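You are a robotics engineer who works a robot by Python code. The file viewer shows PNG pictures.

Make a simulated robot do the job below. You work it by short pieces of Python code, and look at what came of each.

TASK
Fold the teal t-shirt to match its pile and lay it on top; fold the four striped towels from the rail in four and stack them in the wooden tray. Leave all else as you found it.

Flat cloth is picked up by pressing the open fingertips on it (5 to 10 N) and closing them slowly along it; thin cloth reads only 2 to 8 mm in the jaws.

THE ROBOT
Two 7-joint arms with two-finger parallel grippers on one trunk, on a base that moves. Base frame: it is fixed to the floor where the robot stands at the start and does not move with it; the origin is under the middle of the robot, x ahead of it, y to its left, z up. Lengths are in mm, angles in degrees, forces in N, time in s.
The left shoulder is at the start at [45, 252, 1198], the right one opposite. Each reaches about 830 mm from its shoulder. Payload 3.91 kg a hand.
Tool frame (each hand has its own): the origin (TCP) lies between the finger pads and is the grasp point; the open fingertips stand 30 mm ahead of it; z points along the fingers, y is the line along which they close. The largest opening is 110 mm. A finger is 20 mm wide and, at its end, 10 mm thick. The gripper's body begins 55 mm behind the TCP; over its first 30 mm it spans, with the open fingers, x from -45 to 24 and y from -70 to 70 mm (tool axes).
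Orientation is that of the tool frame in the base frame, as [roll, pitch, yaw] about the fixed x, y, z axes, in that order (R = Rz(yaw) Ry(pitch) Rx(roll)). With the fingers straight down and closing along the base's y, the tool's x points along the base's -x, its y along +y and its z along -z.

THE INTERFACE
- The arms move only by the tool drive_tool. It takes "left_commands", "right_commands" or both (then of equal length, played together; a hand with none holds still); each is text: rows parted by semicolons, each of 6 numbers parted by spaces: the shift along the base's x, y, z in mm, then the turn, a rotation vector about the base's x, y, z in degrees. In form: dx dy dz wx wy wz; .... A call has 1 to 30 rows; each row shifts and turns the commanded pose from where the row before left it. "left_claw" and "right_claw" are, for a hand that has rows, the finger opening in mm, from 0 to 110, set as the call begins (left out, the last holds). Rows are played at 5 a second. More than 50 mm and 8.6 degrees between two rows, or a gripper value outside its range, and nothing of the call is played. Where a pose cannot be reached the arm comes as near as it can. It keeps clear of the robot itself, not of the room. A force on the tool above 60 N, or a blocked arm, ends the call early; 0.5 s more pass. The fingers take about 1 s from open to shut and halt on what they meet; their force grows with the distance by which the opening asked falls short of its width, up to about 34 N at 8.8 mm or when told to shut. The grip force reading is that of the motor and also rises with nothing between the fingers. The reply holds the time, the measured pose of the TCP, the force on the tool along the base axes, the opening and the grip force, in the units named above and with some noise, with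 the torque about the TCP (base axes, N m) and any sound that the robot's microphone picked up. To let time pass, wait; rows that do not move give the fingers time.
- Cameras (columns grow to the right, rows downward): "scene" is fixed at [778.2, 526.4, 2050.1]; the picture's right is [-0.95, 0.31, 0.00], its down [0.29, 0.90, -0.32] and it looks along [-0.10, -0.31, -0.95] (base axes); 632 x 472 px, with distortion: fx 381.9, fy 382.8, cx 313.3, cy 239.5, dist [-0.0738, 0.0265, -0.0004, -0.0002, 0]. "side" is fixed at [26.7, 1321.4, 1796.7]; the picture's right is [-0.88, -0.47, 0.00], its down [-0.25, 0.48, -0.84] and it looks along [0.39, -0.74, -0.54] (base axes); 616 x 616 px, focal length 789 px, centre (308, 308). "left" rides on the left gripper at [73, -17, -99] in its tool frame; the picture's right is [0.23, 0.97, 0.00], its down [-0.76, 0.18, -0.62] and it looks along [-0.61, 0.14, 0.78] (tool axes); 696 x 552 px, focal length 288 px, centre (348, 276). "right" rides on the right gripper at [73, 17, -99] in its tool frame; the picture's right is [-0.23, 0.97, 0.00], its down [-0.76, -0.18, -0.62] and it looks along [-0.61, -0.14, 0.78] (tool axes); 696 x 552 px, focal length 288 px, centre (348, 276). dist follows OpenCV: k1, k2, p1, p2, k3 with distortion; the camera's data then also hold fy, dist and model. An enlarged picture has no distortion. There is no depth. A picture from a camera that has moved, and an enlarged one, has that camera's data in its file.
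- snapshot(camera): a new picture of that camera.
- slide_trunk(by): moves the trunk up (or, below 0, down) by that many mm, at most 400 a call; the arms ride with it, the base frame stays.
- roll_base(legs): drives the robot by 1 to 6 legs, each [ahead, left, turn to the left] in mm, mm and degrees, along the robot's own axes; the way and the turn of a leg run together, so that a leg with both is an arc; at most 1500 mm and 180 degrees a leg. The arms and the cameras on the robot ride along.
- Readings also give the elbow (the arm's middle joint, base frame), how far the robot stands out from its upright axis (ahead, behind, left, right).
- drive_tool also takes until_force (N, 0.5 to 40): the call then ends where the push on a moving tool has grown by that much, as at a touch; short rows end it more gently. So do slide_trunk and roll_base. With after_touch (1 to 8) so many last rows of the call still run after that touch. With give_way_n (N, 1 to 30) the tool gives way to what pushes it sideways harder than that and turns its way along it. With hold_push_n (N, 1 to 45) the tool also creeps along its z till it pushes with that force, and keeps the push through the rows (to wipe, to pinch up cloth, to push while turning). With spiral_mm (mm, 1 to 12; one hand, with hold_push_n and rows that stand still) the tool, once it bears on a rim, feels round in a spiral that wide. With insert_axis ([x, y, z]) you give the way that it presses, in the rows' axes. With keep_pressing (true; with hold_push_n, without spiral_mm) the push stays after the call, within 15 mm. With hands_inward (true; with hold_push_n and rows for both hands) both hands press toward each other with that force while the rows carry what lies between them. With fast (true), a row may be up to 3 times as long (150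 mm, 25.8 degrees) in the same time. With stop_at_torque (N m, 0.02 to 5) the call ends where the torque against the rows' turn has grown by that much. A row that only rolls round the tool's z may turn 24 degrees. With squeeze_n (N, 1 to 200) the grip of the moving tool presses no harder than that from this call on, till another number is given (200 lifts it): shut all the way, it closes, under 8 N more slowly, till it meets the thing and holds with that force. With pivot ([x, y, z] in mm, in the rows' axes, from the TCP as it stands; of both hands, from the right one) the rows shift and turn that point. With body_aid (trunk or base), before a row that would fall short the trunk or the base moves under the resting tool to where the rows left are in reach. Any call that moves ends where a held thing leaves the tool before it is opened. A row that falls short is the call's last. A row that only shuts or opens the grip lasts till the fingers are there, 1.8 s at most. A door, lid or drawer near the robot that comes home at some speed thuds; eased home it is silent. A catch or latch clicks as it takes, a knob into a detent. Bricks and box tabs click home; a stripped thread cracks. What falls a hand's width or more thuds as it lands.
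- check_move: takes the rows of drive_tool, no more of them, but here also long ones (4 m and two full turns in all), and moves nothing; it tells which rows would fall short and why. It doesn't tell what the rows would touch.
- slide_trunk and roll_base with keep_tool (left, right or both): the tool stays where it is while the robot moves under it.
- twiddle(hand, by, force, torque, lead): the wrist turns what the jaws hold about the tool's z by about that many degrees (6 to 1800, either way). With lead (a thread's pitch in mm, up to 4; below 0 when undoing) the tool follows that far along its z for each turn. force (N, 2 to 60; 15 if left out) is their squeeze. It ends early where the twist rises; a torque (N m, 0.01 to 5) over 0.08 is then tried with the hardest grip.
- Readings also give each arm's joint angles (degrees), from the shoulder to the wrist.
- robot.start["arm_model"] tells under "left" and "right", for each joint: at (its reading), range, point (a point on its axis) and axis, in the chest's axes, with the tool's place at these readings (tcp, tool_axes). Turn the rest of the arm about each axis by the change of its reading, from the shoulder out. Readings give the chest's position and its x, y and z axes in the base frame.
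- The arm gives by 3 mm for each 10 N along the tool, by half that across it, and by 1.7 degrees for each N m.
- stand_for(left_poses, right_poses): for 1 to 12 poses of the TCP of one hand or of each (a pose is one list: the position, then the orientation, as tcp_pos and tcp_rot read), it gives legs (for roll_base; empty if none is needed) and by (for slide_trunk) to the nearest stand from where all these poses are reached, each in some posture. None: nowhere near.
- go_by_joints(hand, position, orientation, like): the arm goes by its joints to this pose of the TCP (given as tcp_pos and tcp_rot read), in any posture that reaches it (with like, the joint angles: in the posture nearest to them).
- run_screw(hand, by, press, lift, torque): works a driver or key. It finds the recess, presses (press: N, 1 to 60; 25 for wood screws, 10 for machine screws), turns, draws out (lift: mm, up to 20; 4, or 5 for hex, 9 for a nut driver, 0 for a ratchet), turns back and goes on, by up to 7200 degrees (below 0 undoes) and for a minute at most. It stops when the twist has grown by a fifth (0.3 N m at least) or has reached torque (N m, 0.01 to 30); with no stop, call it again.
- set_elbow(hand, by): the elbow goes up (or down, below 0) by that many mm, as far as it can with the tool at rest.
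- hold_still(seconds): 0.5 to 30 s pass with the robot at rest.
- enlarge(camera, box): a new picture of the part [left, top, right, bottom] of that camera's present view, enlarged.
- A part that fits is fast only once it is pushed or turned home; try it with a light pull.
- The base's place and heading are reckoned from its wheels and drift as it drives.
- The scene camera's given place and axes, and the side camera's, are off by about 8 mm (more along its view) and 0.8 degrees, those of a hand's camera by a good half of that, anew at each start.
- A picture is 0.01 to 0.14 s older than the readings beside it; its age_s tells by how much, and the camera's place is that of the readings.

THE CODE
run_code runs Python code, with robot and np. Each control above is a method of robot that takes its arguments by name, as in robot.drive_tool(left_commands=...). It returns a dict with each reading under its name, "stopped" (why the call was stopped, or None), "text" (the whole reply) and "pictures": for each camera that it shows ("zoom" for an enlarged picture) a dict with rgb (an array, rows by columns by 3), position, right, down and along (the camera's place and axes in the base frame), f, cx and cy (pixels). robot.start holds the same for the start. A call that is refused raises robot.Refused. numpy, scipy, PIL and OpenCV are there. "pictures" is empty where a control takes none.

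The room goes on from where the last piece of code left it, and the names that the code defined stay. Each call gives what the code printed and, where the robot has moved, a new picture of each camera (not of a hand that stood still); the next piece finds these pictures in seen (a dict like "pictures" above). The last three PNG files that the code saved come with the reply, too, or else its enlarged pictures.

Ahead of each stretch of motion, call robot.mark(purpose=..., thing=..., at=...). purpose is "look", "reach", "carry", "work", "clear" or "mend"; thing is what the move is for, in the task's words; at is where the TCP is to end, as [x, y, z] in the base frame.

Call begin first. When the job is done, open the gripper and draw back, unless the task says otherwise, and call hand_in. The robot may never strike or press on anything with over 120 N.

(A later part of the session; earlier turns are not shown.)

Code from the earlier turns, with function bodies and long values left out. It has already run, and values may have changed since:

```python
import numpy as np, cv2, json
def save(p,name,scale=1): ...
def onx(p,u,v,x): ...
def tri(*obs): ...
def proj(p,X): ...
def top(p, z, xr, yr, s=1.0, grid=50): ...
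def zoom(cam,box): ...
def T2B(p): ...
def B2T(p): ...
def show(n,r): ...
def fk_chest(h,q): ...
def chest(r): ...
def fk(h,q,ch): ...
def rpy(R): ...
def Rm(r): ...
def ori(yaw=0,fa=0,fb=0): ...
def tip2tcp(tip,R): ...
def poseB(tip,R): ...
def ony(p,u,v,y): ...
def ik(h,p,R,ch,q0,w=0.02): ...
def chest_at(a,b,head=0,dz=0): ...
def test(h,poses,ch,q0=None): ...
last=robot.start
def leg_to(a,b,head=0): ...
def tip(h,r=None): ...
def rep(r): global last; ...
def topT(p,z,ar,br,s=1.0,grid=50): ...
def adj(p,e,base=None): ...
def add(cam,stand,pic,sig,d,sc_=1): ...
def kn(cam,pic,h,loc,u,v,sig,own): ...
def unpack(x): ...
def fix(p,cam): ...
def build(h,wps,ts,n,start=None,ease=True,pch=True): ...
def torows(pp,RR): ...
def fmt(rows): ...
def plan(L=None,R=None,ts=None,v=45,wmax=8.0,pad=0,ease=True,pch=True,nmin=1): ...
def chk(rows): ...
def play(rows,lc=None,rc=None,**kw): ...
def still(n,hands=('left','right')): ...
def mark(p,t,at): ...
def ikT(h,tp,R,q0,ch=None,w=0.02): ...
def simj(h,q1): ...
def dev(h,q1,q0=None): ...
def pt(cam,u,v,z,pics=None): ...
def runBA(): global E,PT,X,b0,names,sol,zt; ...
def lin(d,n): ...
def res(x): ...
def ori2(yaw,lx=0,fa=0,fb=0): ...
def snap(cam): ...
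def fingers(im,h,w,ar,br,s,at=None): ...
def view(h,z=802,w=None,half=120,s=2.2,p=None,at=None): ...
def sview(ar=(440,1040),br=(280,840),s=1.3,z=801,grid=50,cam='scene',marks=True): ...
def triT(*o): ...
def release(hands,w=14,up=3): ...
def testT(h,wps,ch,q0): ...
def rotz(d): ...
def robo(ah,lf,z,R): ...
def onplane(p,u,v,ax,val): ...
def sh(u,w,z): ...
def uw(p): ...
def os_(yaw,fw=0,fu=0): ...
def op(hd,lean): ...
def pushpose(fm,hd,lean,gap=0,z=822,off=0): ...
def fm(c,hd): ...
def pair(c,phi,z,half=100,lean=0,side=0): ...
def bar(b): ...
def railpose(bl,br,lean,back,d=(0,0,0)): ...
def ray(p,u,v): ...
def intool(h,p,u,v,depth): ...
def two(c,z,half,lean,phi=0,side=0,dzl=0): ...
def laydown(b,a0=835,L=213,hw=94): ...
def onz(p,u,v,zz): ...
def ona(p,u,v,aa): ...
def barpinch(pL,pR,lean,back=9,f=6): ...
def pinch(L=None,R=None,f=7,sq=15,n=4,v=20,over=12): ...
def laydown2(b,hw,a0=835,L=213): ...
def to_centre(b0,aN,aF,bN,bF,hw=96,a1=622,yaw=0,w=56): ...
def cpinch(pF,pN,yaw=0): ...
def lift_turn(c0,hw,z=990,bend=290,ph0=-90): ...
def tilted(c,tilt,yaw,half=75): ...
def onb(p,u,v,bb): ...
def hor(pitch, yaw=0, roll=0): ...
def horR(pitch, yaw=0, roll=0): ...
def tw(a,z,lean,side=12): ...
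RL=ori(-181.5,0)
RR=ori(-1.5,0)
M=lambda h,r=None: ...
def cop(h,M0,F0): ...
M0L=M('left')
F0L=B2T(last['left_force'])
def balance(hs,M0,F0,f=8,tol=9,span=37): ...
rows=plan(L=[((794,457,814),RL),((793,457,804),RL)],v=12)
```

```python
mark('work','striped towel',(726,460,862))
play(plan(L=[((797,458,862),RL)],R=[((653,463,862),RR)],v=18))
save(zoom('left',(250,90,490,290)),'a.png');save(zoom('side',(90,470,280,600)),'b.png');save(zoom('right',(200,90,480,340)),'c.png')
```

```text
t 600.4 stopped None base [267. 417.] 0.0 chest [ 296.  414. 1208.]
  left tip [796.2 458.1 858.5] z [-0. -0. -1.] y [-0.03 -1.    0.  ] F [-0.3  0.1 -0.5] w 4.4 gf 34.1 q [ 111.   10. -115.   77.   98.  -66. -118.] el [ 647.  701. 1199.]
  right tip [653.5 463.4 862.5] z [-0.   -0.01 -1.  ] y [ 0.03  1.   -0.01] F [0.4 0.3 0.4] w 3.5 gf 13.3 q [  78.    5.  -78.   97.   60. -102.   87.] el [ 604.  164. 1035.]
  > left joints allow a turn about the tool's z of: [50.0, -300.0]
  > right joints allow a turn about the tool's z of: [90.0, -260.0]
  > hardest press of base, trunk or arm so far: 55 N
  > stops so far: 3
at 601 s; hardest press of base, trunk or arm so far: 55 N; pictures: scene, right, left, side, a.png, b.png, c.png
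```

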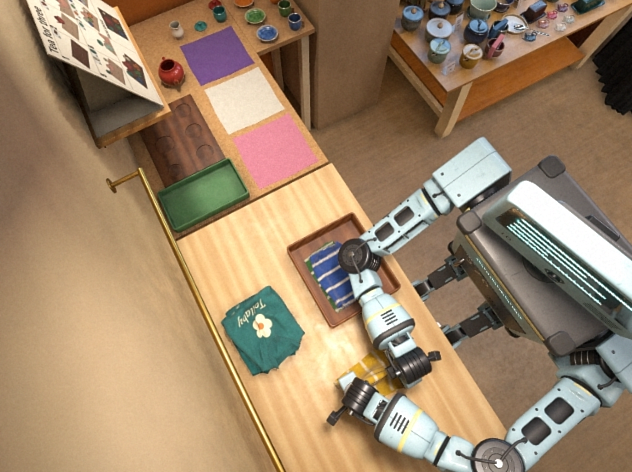

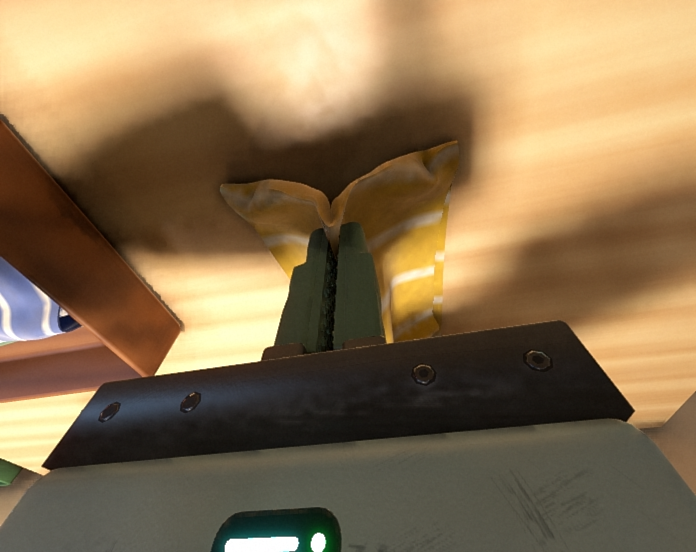

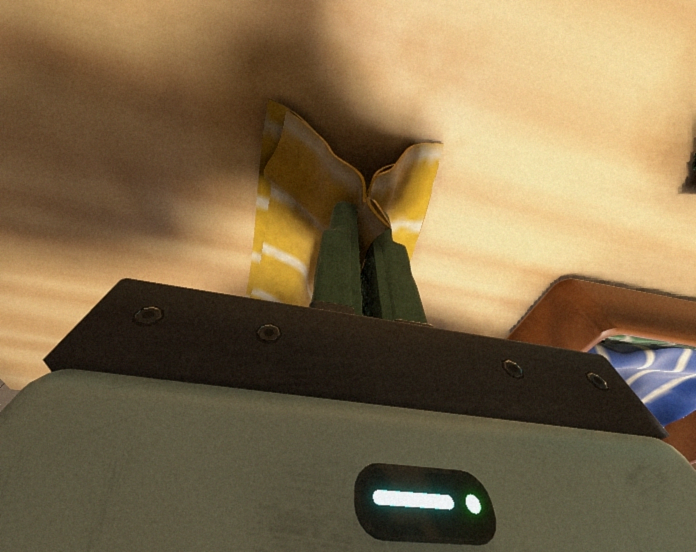

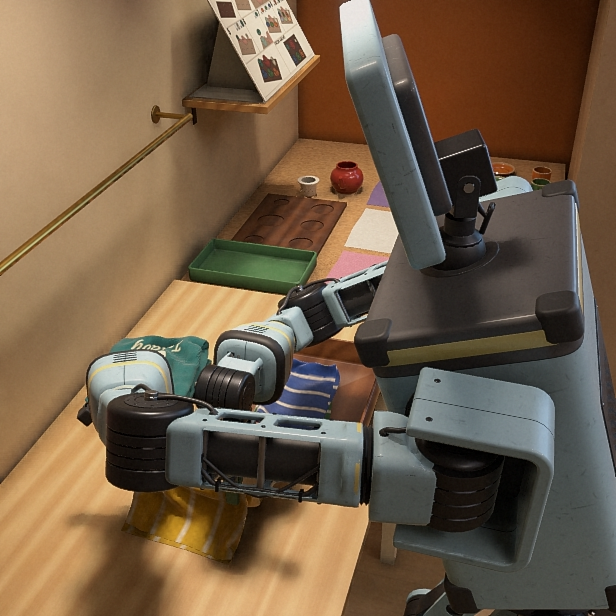

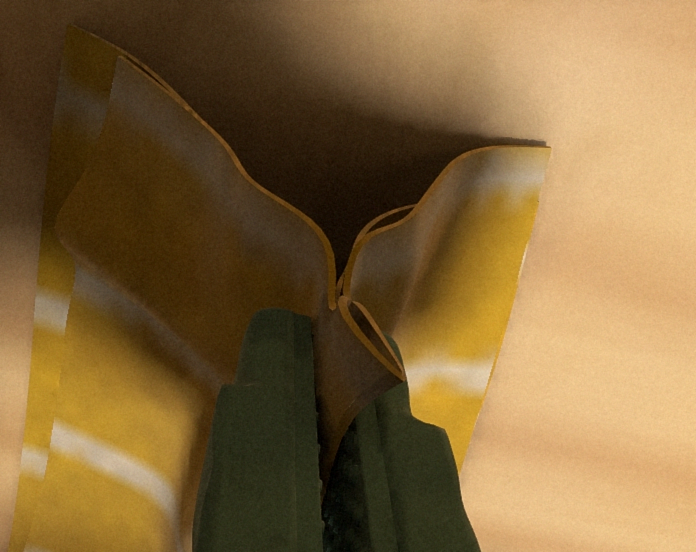

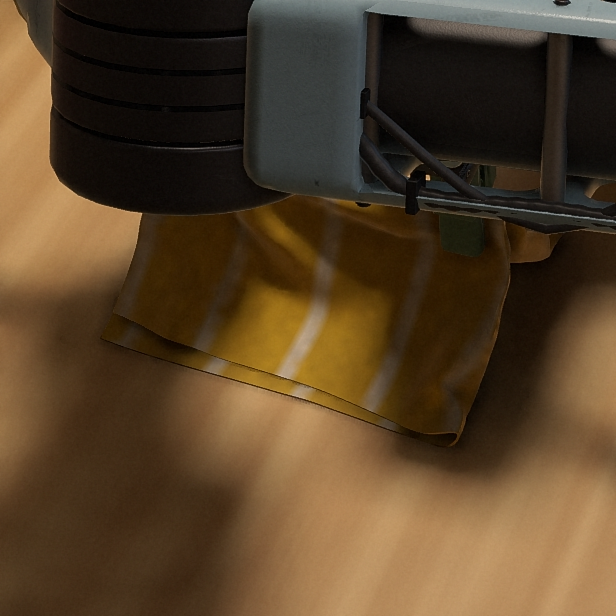

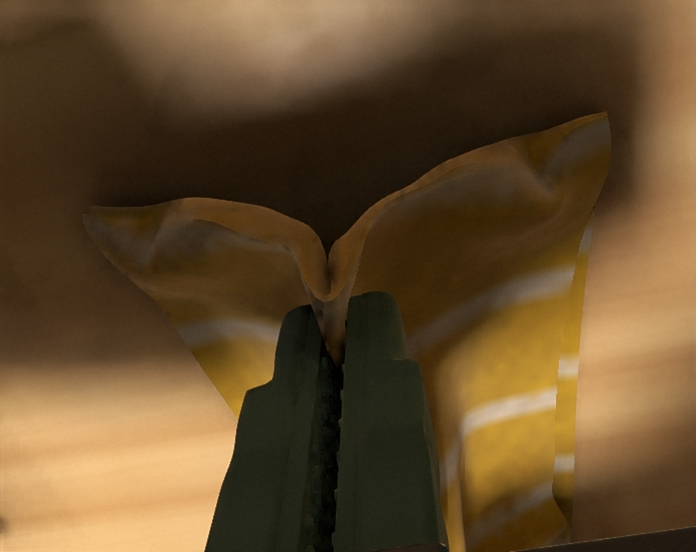

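```python
def lift_turn(c0,hw,z=1000,bend=290,ph0=-90,ae=590):
    w=[two((c0[0],c0[1]),920,hw,0,ph0),two((c0[0]-20,c0[1]-30),z-15,hw,0,-72),two((ae+50,(c0[1]+bend)/2-20),z,hw,0,-35),two((ae,bend),z,hw,0,0)]
    return plan(L=[x[0] for x in w],R=[x[1] for x in w],v=40)
mark('carry','striped towel',(680,126,845))
rows=lift_turn((725,460.5),72,z=1000,bend=373,ph0=-92,ae=610)
if chk(rows):
    r=play(rows)
    if not r['stopped'] and min(r['left_grip_width'],r['right_grip_width'])>3: rep(robot.roll_base(legs=[leg_to(238,170,0)]))
save(np.hstack([zoom('left',(230,80,490,320))['rgb'],zoom('right',(200,80,460,320))['rgb']]),'b.png')
save(sview((440,860),(-60,360),s=2,z=820),'a.png');save(zoom('side',(230,320,400,450)),'c.png')
```

```text
15 rows: every row is in reach
t 604.1 stopped None base [267. 417.] 0.0 chest [ 296.  415. 1209.]
  left tip [ 610.5  445.2 1000.1] z [ 0. -0. -1.] y [ 1.   -0.01  0.  ] F [ 0.2 -0.1 -0.4] w 4.2 gf 33.5 q [ 139.   14. -115.  121.  109.  -62.    5.] el [ 607.  722. 1355.]
  right tip [609.8 300.4 999.2] z [ 0. -0. -1.] y [-1.  0. -0.] F [0.2 0.7 0.4] w 3.5 gf 12.9 q [102.  35. -79. 130.  90. -99.   5.] el [ 603.   -4. 1172.]
  > left joints allow a turn about the tool's z of: [180.0, -210.0]
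  > right joints allow a turn about the tool's z of: [160.0, -170.0]
  > hardest press of base, trunk or arm so far: 55 N
  > stops so far: 3
t 607.0 stopped None base [240. 171.] 0.1 chest [ 265.  172. 1208.]
  left tip [579.8 203.6 999.7] z [ 0.  0. -1.] y [1.   0.01 0.  ] F [ 0.   0.2 -0.4] w 4.2 gf 34.2 q [ 139.   14. -115.  120.  109.  -62.    5.] el [ 574.  480. 1355.]
  right tip [579.3  59.3 999.3] z [-0. -0. -1.] y [-1.  0. -0.] F [0.  0.5 0.1] w 3.5 gf 13.3 q [102.  35. -79. 130.  90. -99.   5.] el [ 574. -246. 1172.]
  > hardest press of base, trunk or arm so far: 55 N
  > stops so far: 3
at 608 s; hardest press of base, trunk or arm so far: 55 N; pictures: scene, right, left, side, b.png, a.png, c.png
```

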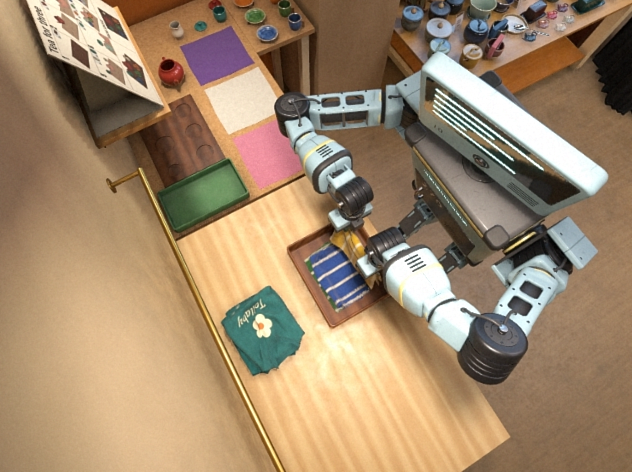

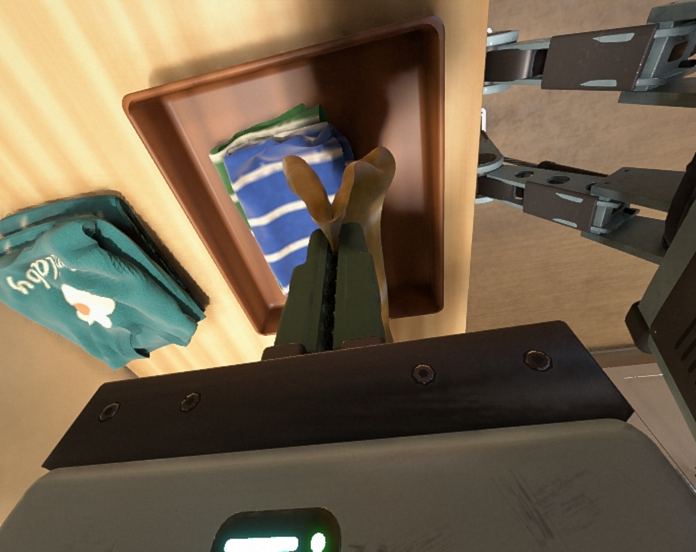

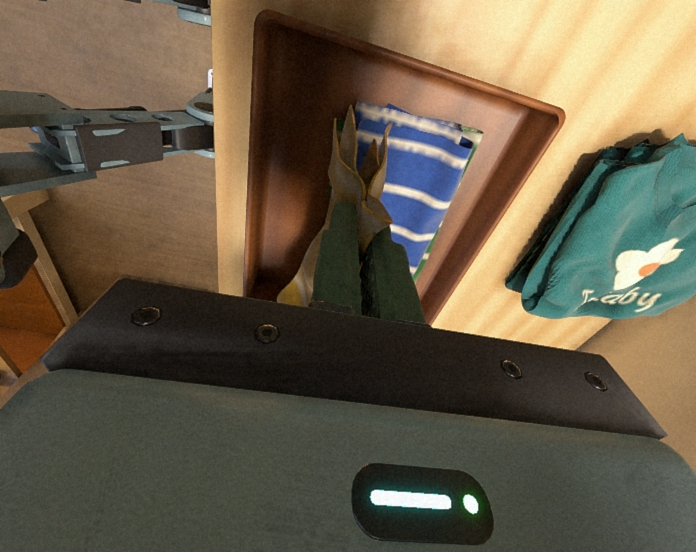

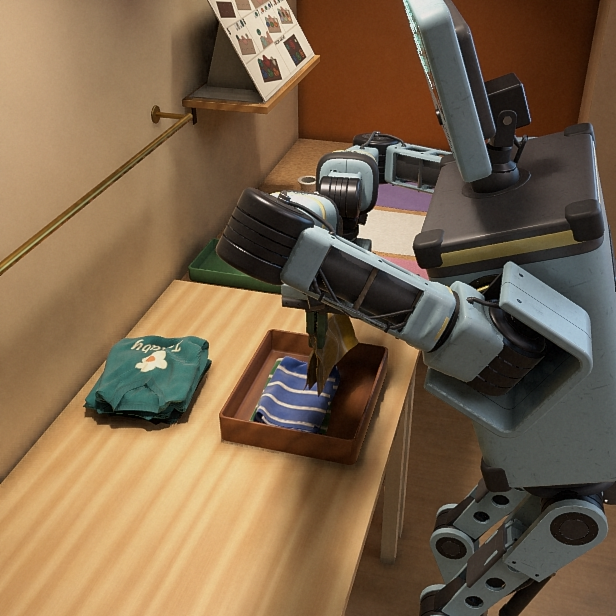

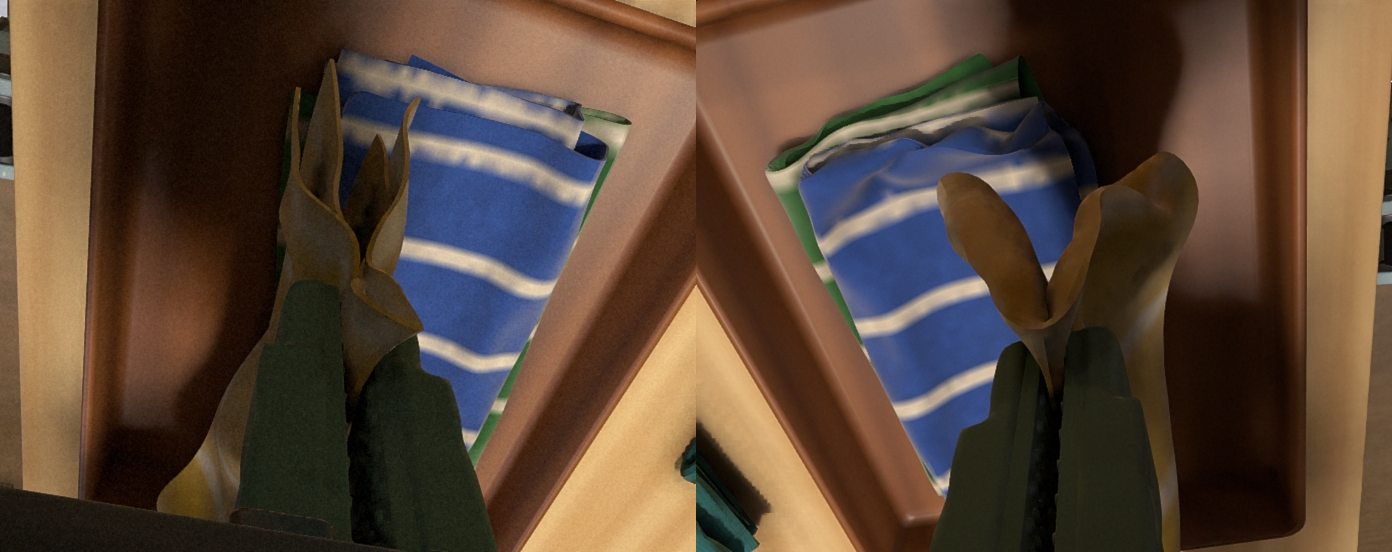

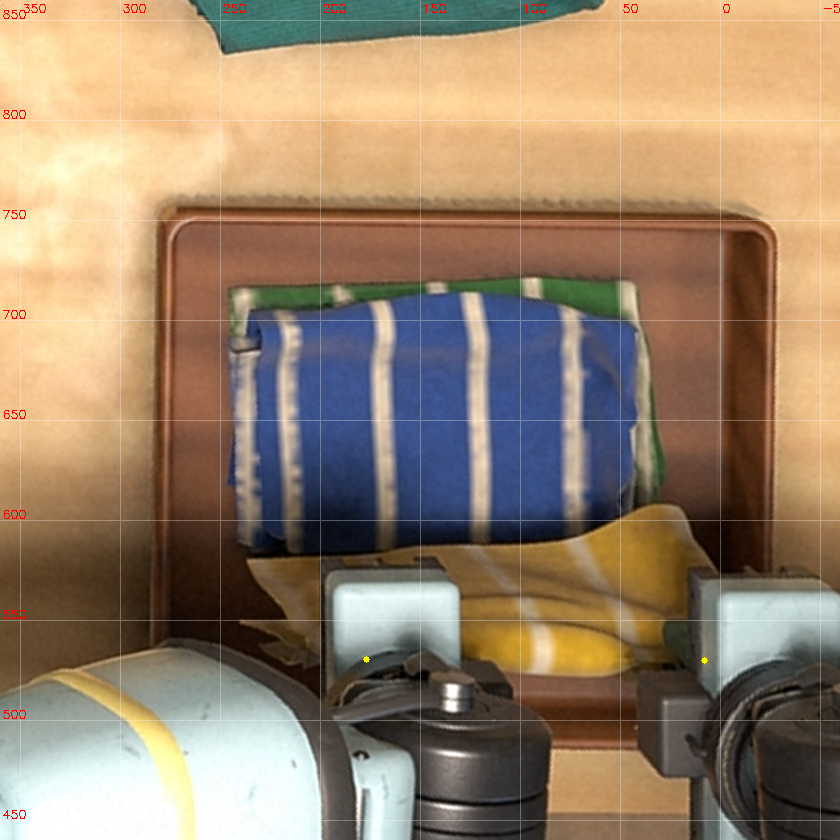

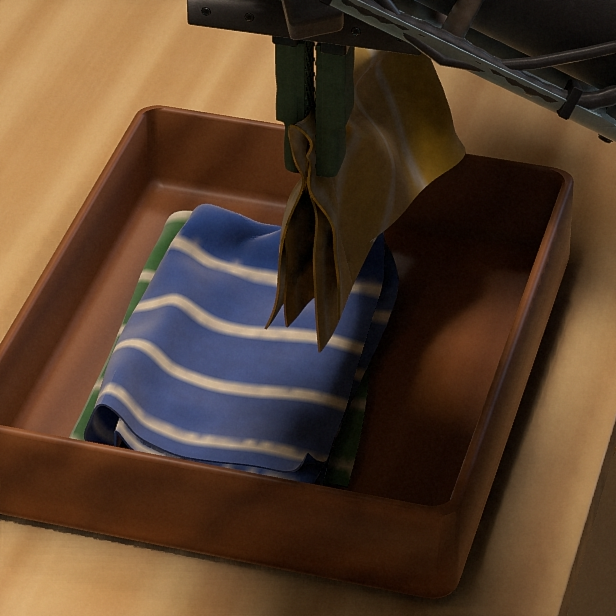

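```python
pl=snap('left');pr=snap('right')
save(np.hstack([topT(pl,815,(540,760),(120,300),3,20),topT(pr,828,(540,760),(-20,160),3,20)]),'a.png')
```

```text
at 608 s; hardest press of base, trunk or arm so far: 55 N; pictures: a.png
```

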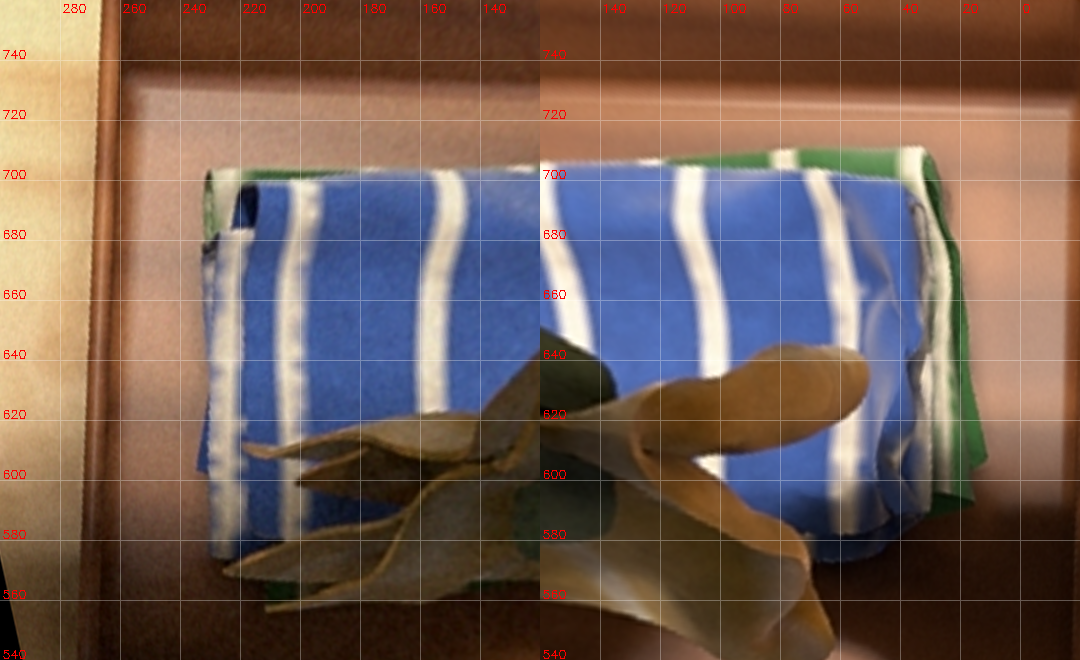

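```python
bm=131;hw=72
w=[two((564,bm),945,hw,-4),two((582,bm),913,hw,-11),two((626,bm),895,hw,-20),two((657,bm),872,hw,-26),two((674,bm),849,hw,-30)]
rows=plan(L=[x[0] for x in w],R=[x[1] for x in w],v=22)
if chk(rows): play(rows)
save(np.hstack([zoom('left',(200,60,520,340))['rgb'],zoom('right',(200,60,520,340))['rgb']]),'b.png')
save(sview((520,780),(0,280),s=3,z=828,grid=20),'a.png')
```

```text
12 rows: every row is in reach
t 611.5 stopped None base [240. 171.] 0.1 chest [ 265.  171. 1209.]
  left tip [674.  201.6 849.1] z [-0.5  -0.   -0.87] y [ 0.87 -0.   -0.5 ] F [ 0.6  1.  -0.6] w 4.2 gf 33.9 q [ 106.    5. -116.   65.  124.  -82.  -39.] el [ 615.  425. 1169.]
  right tip [673.9  58.1 849.4] z [-0.5   0.   -0.87] y [-0.87 -0.    0.5 ] F [ 0.3 -0.3 -0.2] w 3.5 gf 13.5 q [  88.   22.  -85.   76.   96. -100.  -35.] el [ 585. -174. 1090.]
  > left joints allow a turn about the tool's z of: [140.0, -220.0]
  > right joints allow a turn about the tool's z of: [210.0, -130.0]
  > hardest press of base, trunk or arm so far: 55 N
  > stops so far: 3
at 612 s; hardest press of base, trunk or arm so far: 55 N; pictures: scene, right, left, side, b.png, a.png
```

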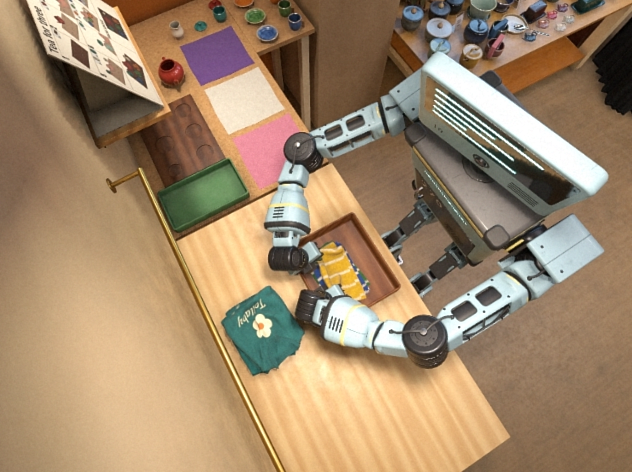

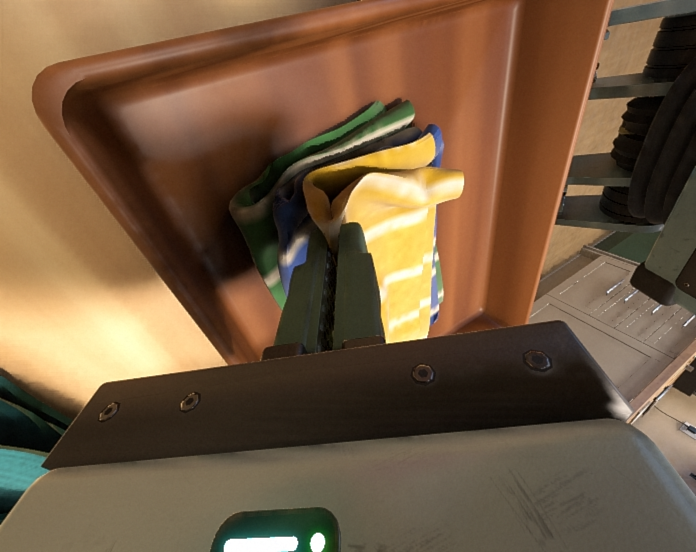

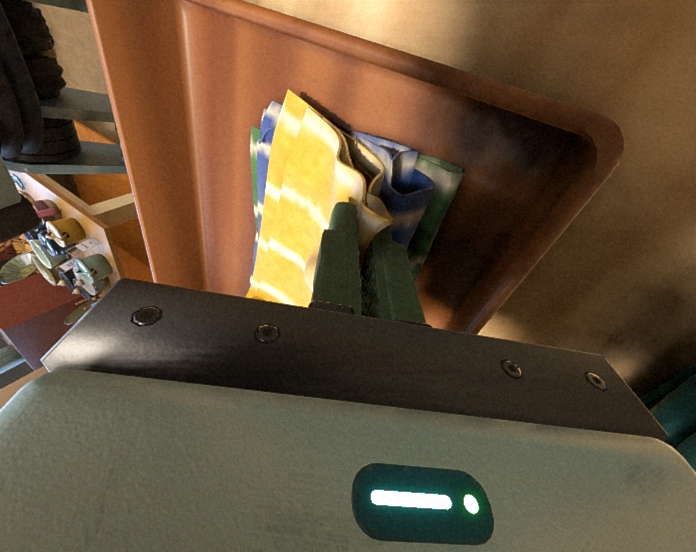

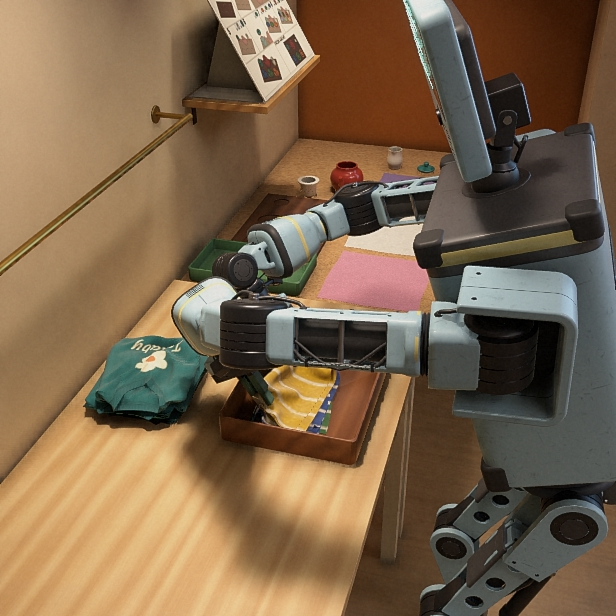

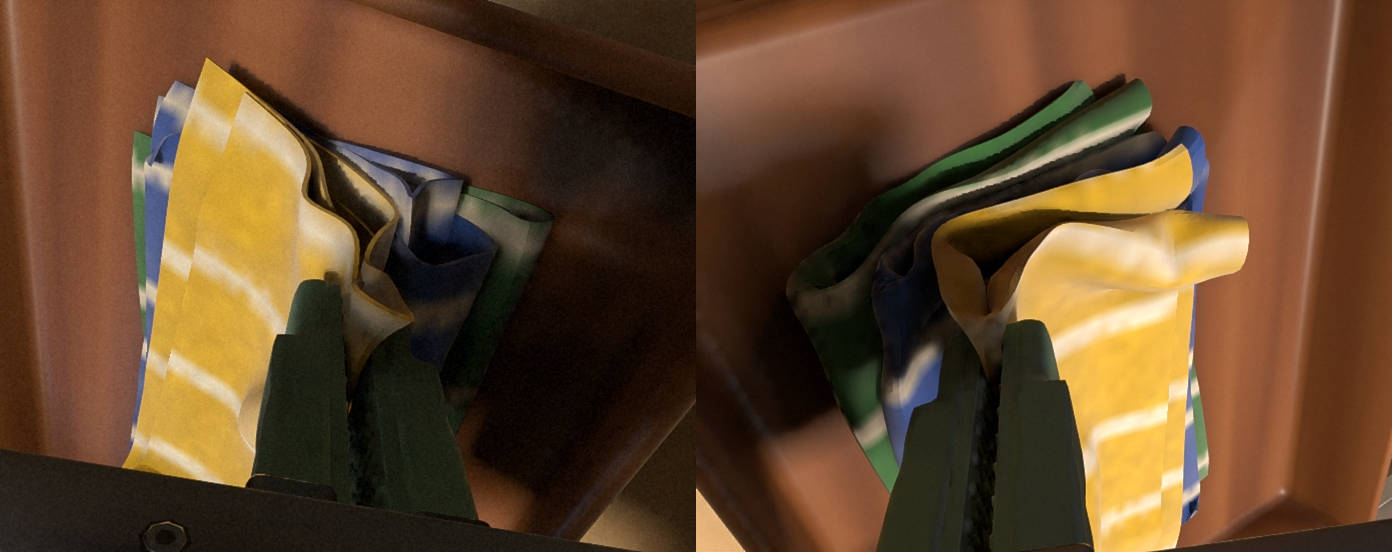

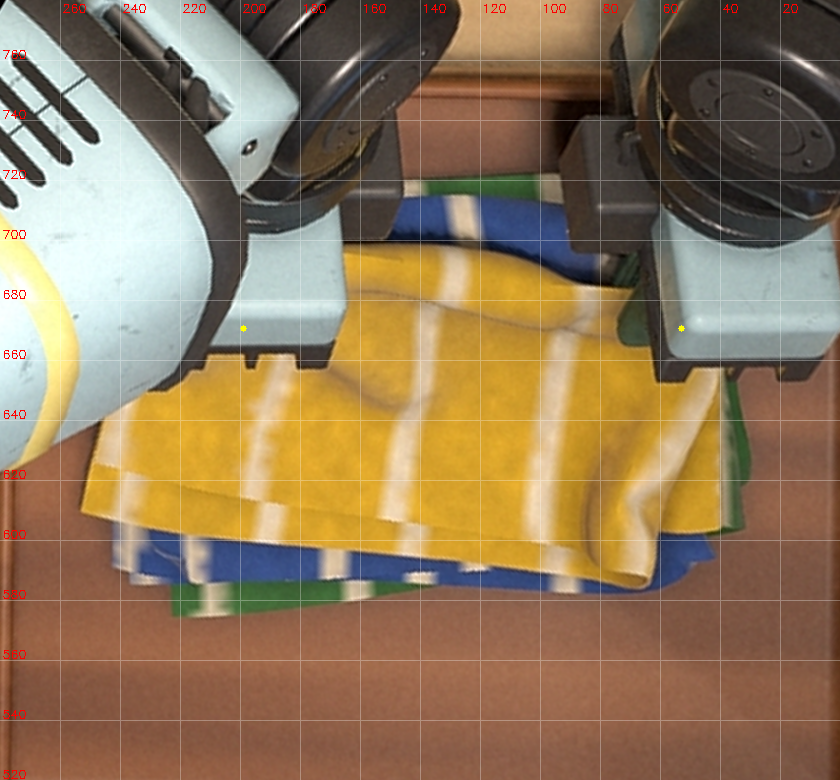

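```python
mark('clear','striped towel',(715,131,1000))
play({h:np.vstack([lin([0,0,2],1),np.zeros((1,6))]) for h in('left','right')},26,26)
w=[two((693,bm),868,hw,-28),two((708,bm),905,76,-16)]
Lw=[x[0] for x in w]+[((725,275,990),ori(-90,5))];Rw=[x[1] for x in w]+[((715,75,960),ori(90,0))]
rows=plan(L=Lw,R=Rw,v=32)
if chk(rows): play(rows)
save(np.hstack([zoom('left',(130,80,430,320))['rgb'],zoom('right',(290,60,590,300))['rgb']]),'b.png')
save(sview((520,780),(0,280),s=3,z=832,grid=20),'a.png')
save(zoom('side',(230,330,370,450)),'c.png')
```

```text
t 612.2 stopped None base [240. 171.] 0.1 chest [ 264.  171. 1209.]
  left tip [674.1 201.9 851. ] z [-0.5  -0.   -0.87] y [ 0.87 -0.   -0.5 ] F [ 0.6  1.1 -0.8] w 26.2 gf 0.0 q [ 106.    5. -116.   65.  124.  -82.  -39.] el [ 615.  426. 1170.]
  right tip [674.   58.2 851.4] z [-0.5  -0.   -0.87] y [-0.87  0.    0.5 ] F [ 0.3 -0.3  0. ] w 25.5 gf 0.2 q [ 89.  21. -86.  76.  97. -99. -34.] el [ 587. -174. 1095.]
  > left joints allow a turn about the tool's z of: [140.0, -220.0]
  > right joints allow a turn about the tool's z of: [210.0, -130.0]
  > hardest press of base, trunk or arm so far: 55 N
  > stops so far: 3
8 rows: every row is in reach
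t 614.2 stopped None base [240. 171.] 0.1 chest [ 265.  171. 1209.]
  left tip [724.4 274.7 990.5] z [ 0.09 -0.   -1.  ] y [ 1.   -0.    0.09] F [-0.1 -0.2 -0.4] w 26.2 gf 0.0 q [ 134.   23. -121.  103.  104.  -65.  -19.] el [ 574.  532. 1321.]
  right tip [715.2  75.2 960.2] z [ 0.  0. -1.] y [-1.  0. -0.] F [0.2 0.1 0.3] w 25.5 gf 0.1 q [100.  28. -83. 100.  83. -94. -18.] el [ 591. -207. 1160.]
  > left joints allow a turn about the tool's z of: [150.0, -200.0]
  > right joints allow a turn about the tool's z of: [190.0, -150.0]
  > hardest press of base, trunk or arm so far: 55 N
  > stops so far: 3
at 614 s; hardest press of base, trunk or arm so far: 55 N; pictures: scene, right, left, side, b.png, a.png, c.png
```

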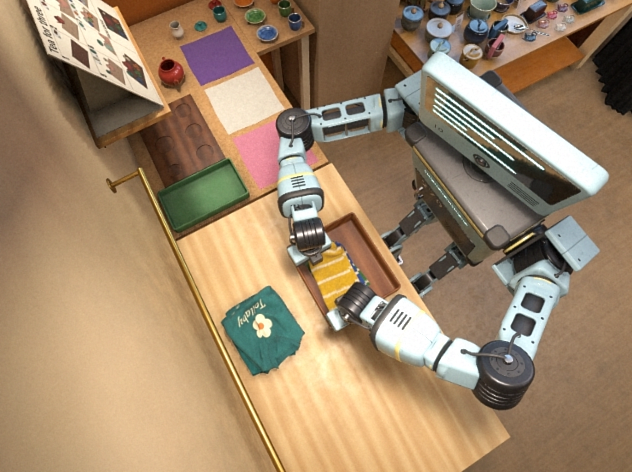

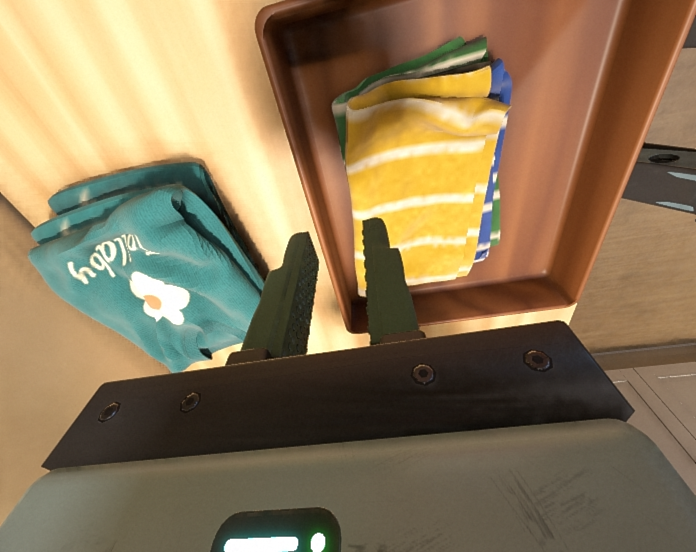

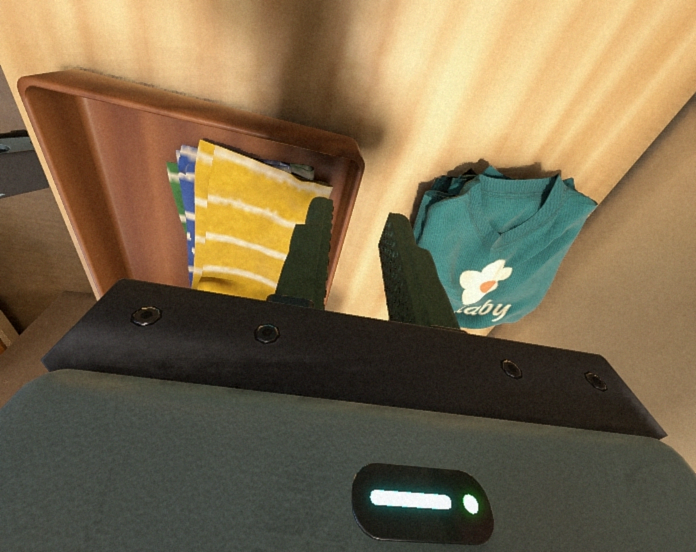

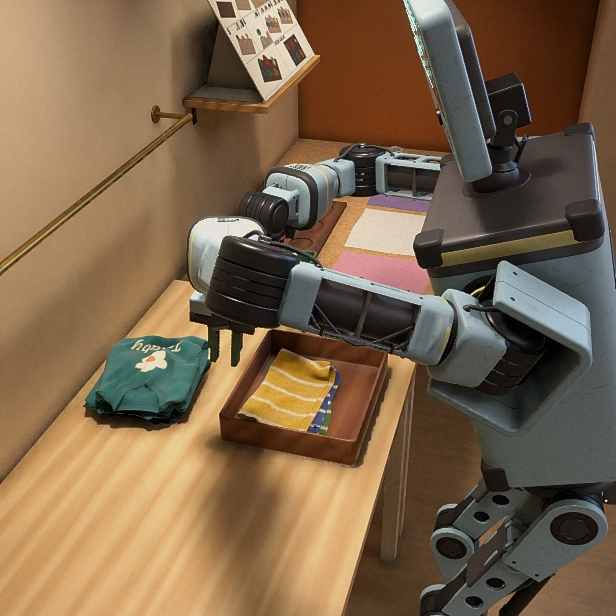

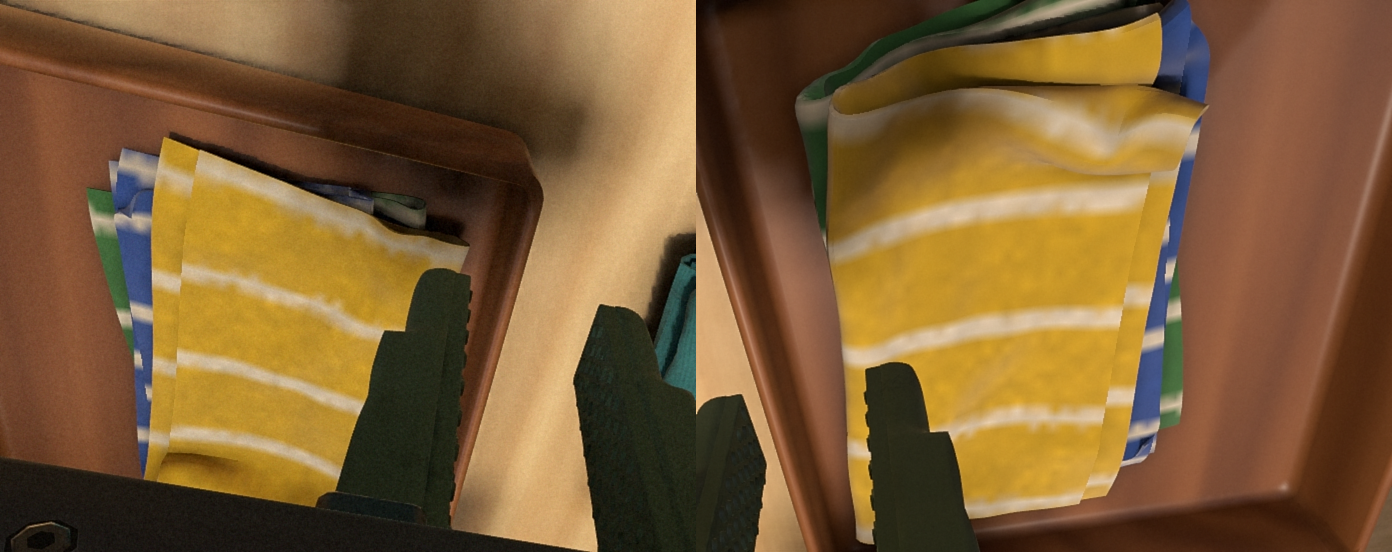

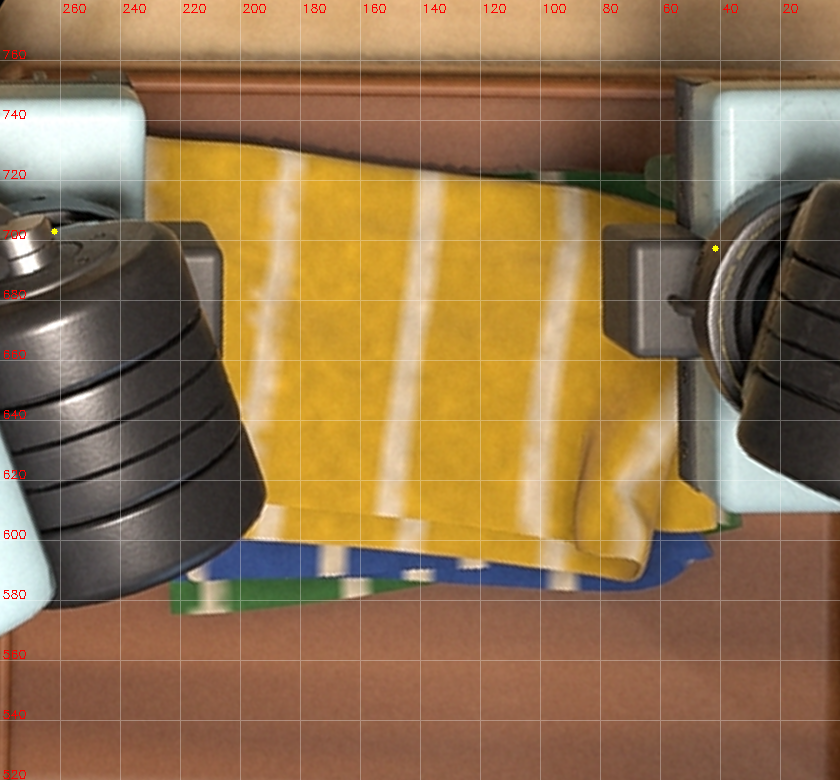

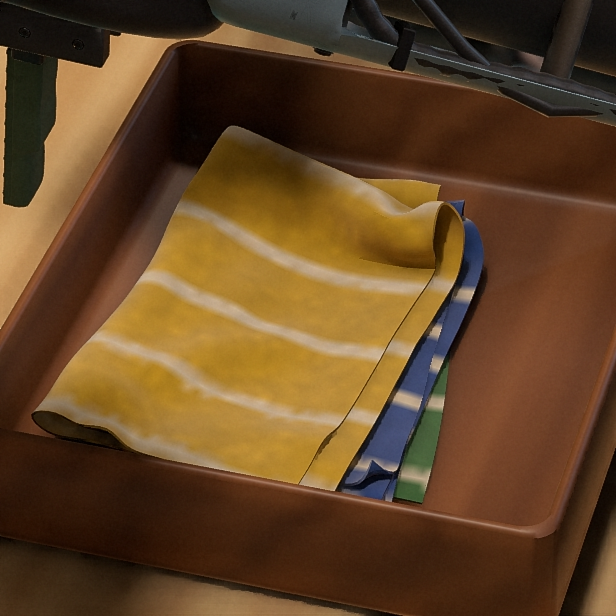

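```python
zr=fix(zoom('right',(290,60,590,300)),'right');zs=fix(zoom('side',(230,330,370,450)),'side')
zs2=dict(zs);zs2['position']=list(np.array(zs['position'])-T2B([0,13,0]))
print('stripe end',triT((zr,452,181),(zs2,430,287)))
print('stripe2 end',triT((zr,426,316),(zs2,385,355)))
print('curl tip',triT((zr,510,106),(zs2,450,204)))
print('lower corner',triT((zr,464,14),(zs2,439,185)))
print('ridge corner',triT((zr,140,90),(zs2,232,127)))
print('green corner',triT((zr,483,422),(zs2,421,502)))
```

```text
stripe end (array([596. ,  84.5, 823.1]), [0.1, 0.1])
stripe2 end (array([603.3, 135.8, 823. ]), [0.0, 0.0])
curl tip (array([592.2,  57.8, 851.7]), [1.3, 1.3])
lower corner (array([603.8,  32.2, 841.8]), [1.3, 1.3])
ridge corner (array([702.7,  28.8, 853.3]), [2.6, 2.6])
green corner (array([568.5, 206.6, 806.7]), [0.3, 0.3])
at 614 s; hardest press of base, trunk or arm so far: 55 N; pictures: 977_zoom.png, 978_zoom.png
```

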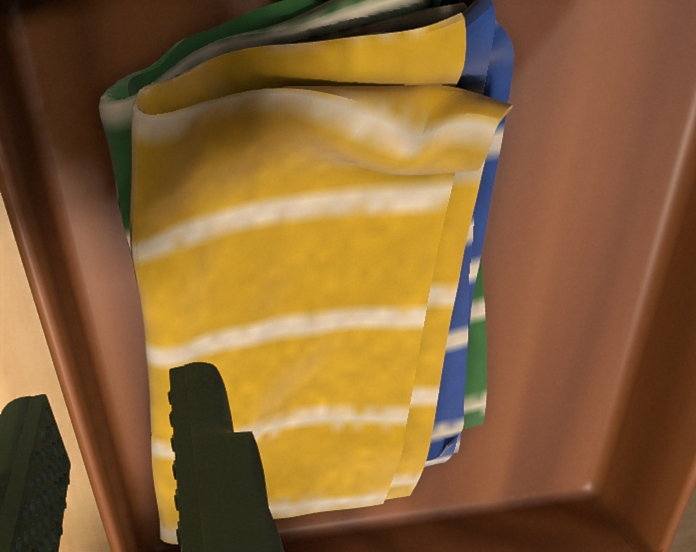

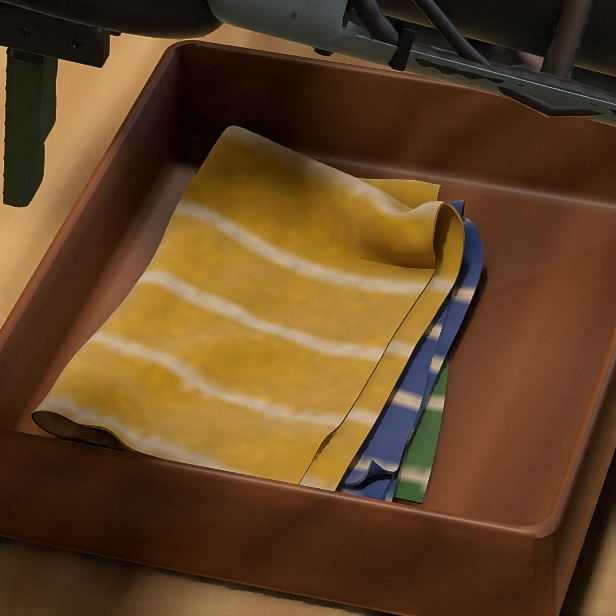

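```python
mark('work','striped towel',(604,24,856))
Rv=ori(88,0)
rows=plan(R=[((640,96,900),Rv),((606,98,848),Rv),((604,94,832),Rv)],v=28)
if chk(rows): play(rows,rc=3)
rows=plan(R=[((604,68,836),Rv),((604,44,847),Rv),((604,22,854),Rv),((612,20,875),Rv),((690,70,975),ori(90,6))],v=18)
if chk(rows): play(rows)
save(sview((520,780),(0,280),s=3,z=832,grid=20),'a.png')
save(zoom('side',(230,330,370,450)),'c.png')
```

```text
8 rows: every row is in reach
t 616.4 stopped None base [240. 171.] 0.1 chest [ 265.  171. 1209.]
  left tip [724.4 274.4 990.8] z [ 0.09 -0.   -1.  ] y [ 1.   -0.    0.09] F [-0.6 -0.1  0. ] w 26.2 gf 0.1 q [ 134.   23. -120.  103.  105.  -65.  -19.] el [ 575.  532. 1321.]
  right tip [604.3  93.3 832.8] z [ 0.  0. -1.] y [-1.    0.03 -0.  ] F [0.7 0.4 0.9] w 3.3 gf 0.1 q [ 88.  28. -94. 116.  67. -85.   1.] el [ 570. -212. 1089.]
  > right joints allow a turn about the tool's z of: [190.0, -180.0]
  > hardest press of base, trunk or arm so far: 55 N
  > stops so far: 3
15 rows: every row is in reach
t 619.8 stopped None base [240. 171.] 0.1 chest [ 265.  171. 1209.]
  left tip [724.4 274.2 990.4] z [ 0.09 -0.   -1.  ] y [ 1.   -0.    0.09] F [ 0.   0.  -0.1] w 26.2 gf 0.1 q [ 134.   23. -120.  102.  104.  -65.  -19.] el [ 575.  532. 1321.]
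  right tip [689.5  70.8 974. ] z [ 0.1 -0.  -1. ] y [-1.   0.  -0.1] F [-0.1  0.1  0.4] w 3.3 gf 0.0 q [103.  31. -84. 111.  80. -94. -10.] el [ 585. -225. 1171.]
  > right joints allow a turn about the tool's z of: [190.0, -160.0]
  > hardest press of base, trunk or arm so far: 55 N
  > stops so far: 3
at 620 s; hardest press of base, trunk or arm so far: 55 N; pictures: scene, right, side, a.png, c.png
```

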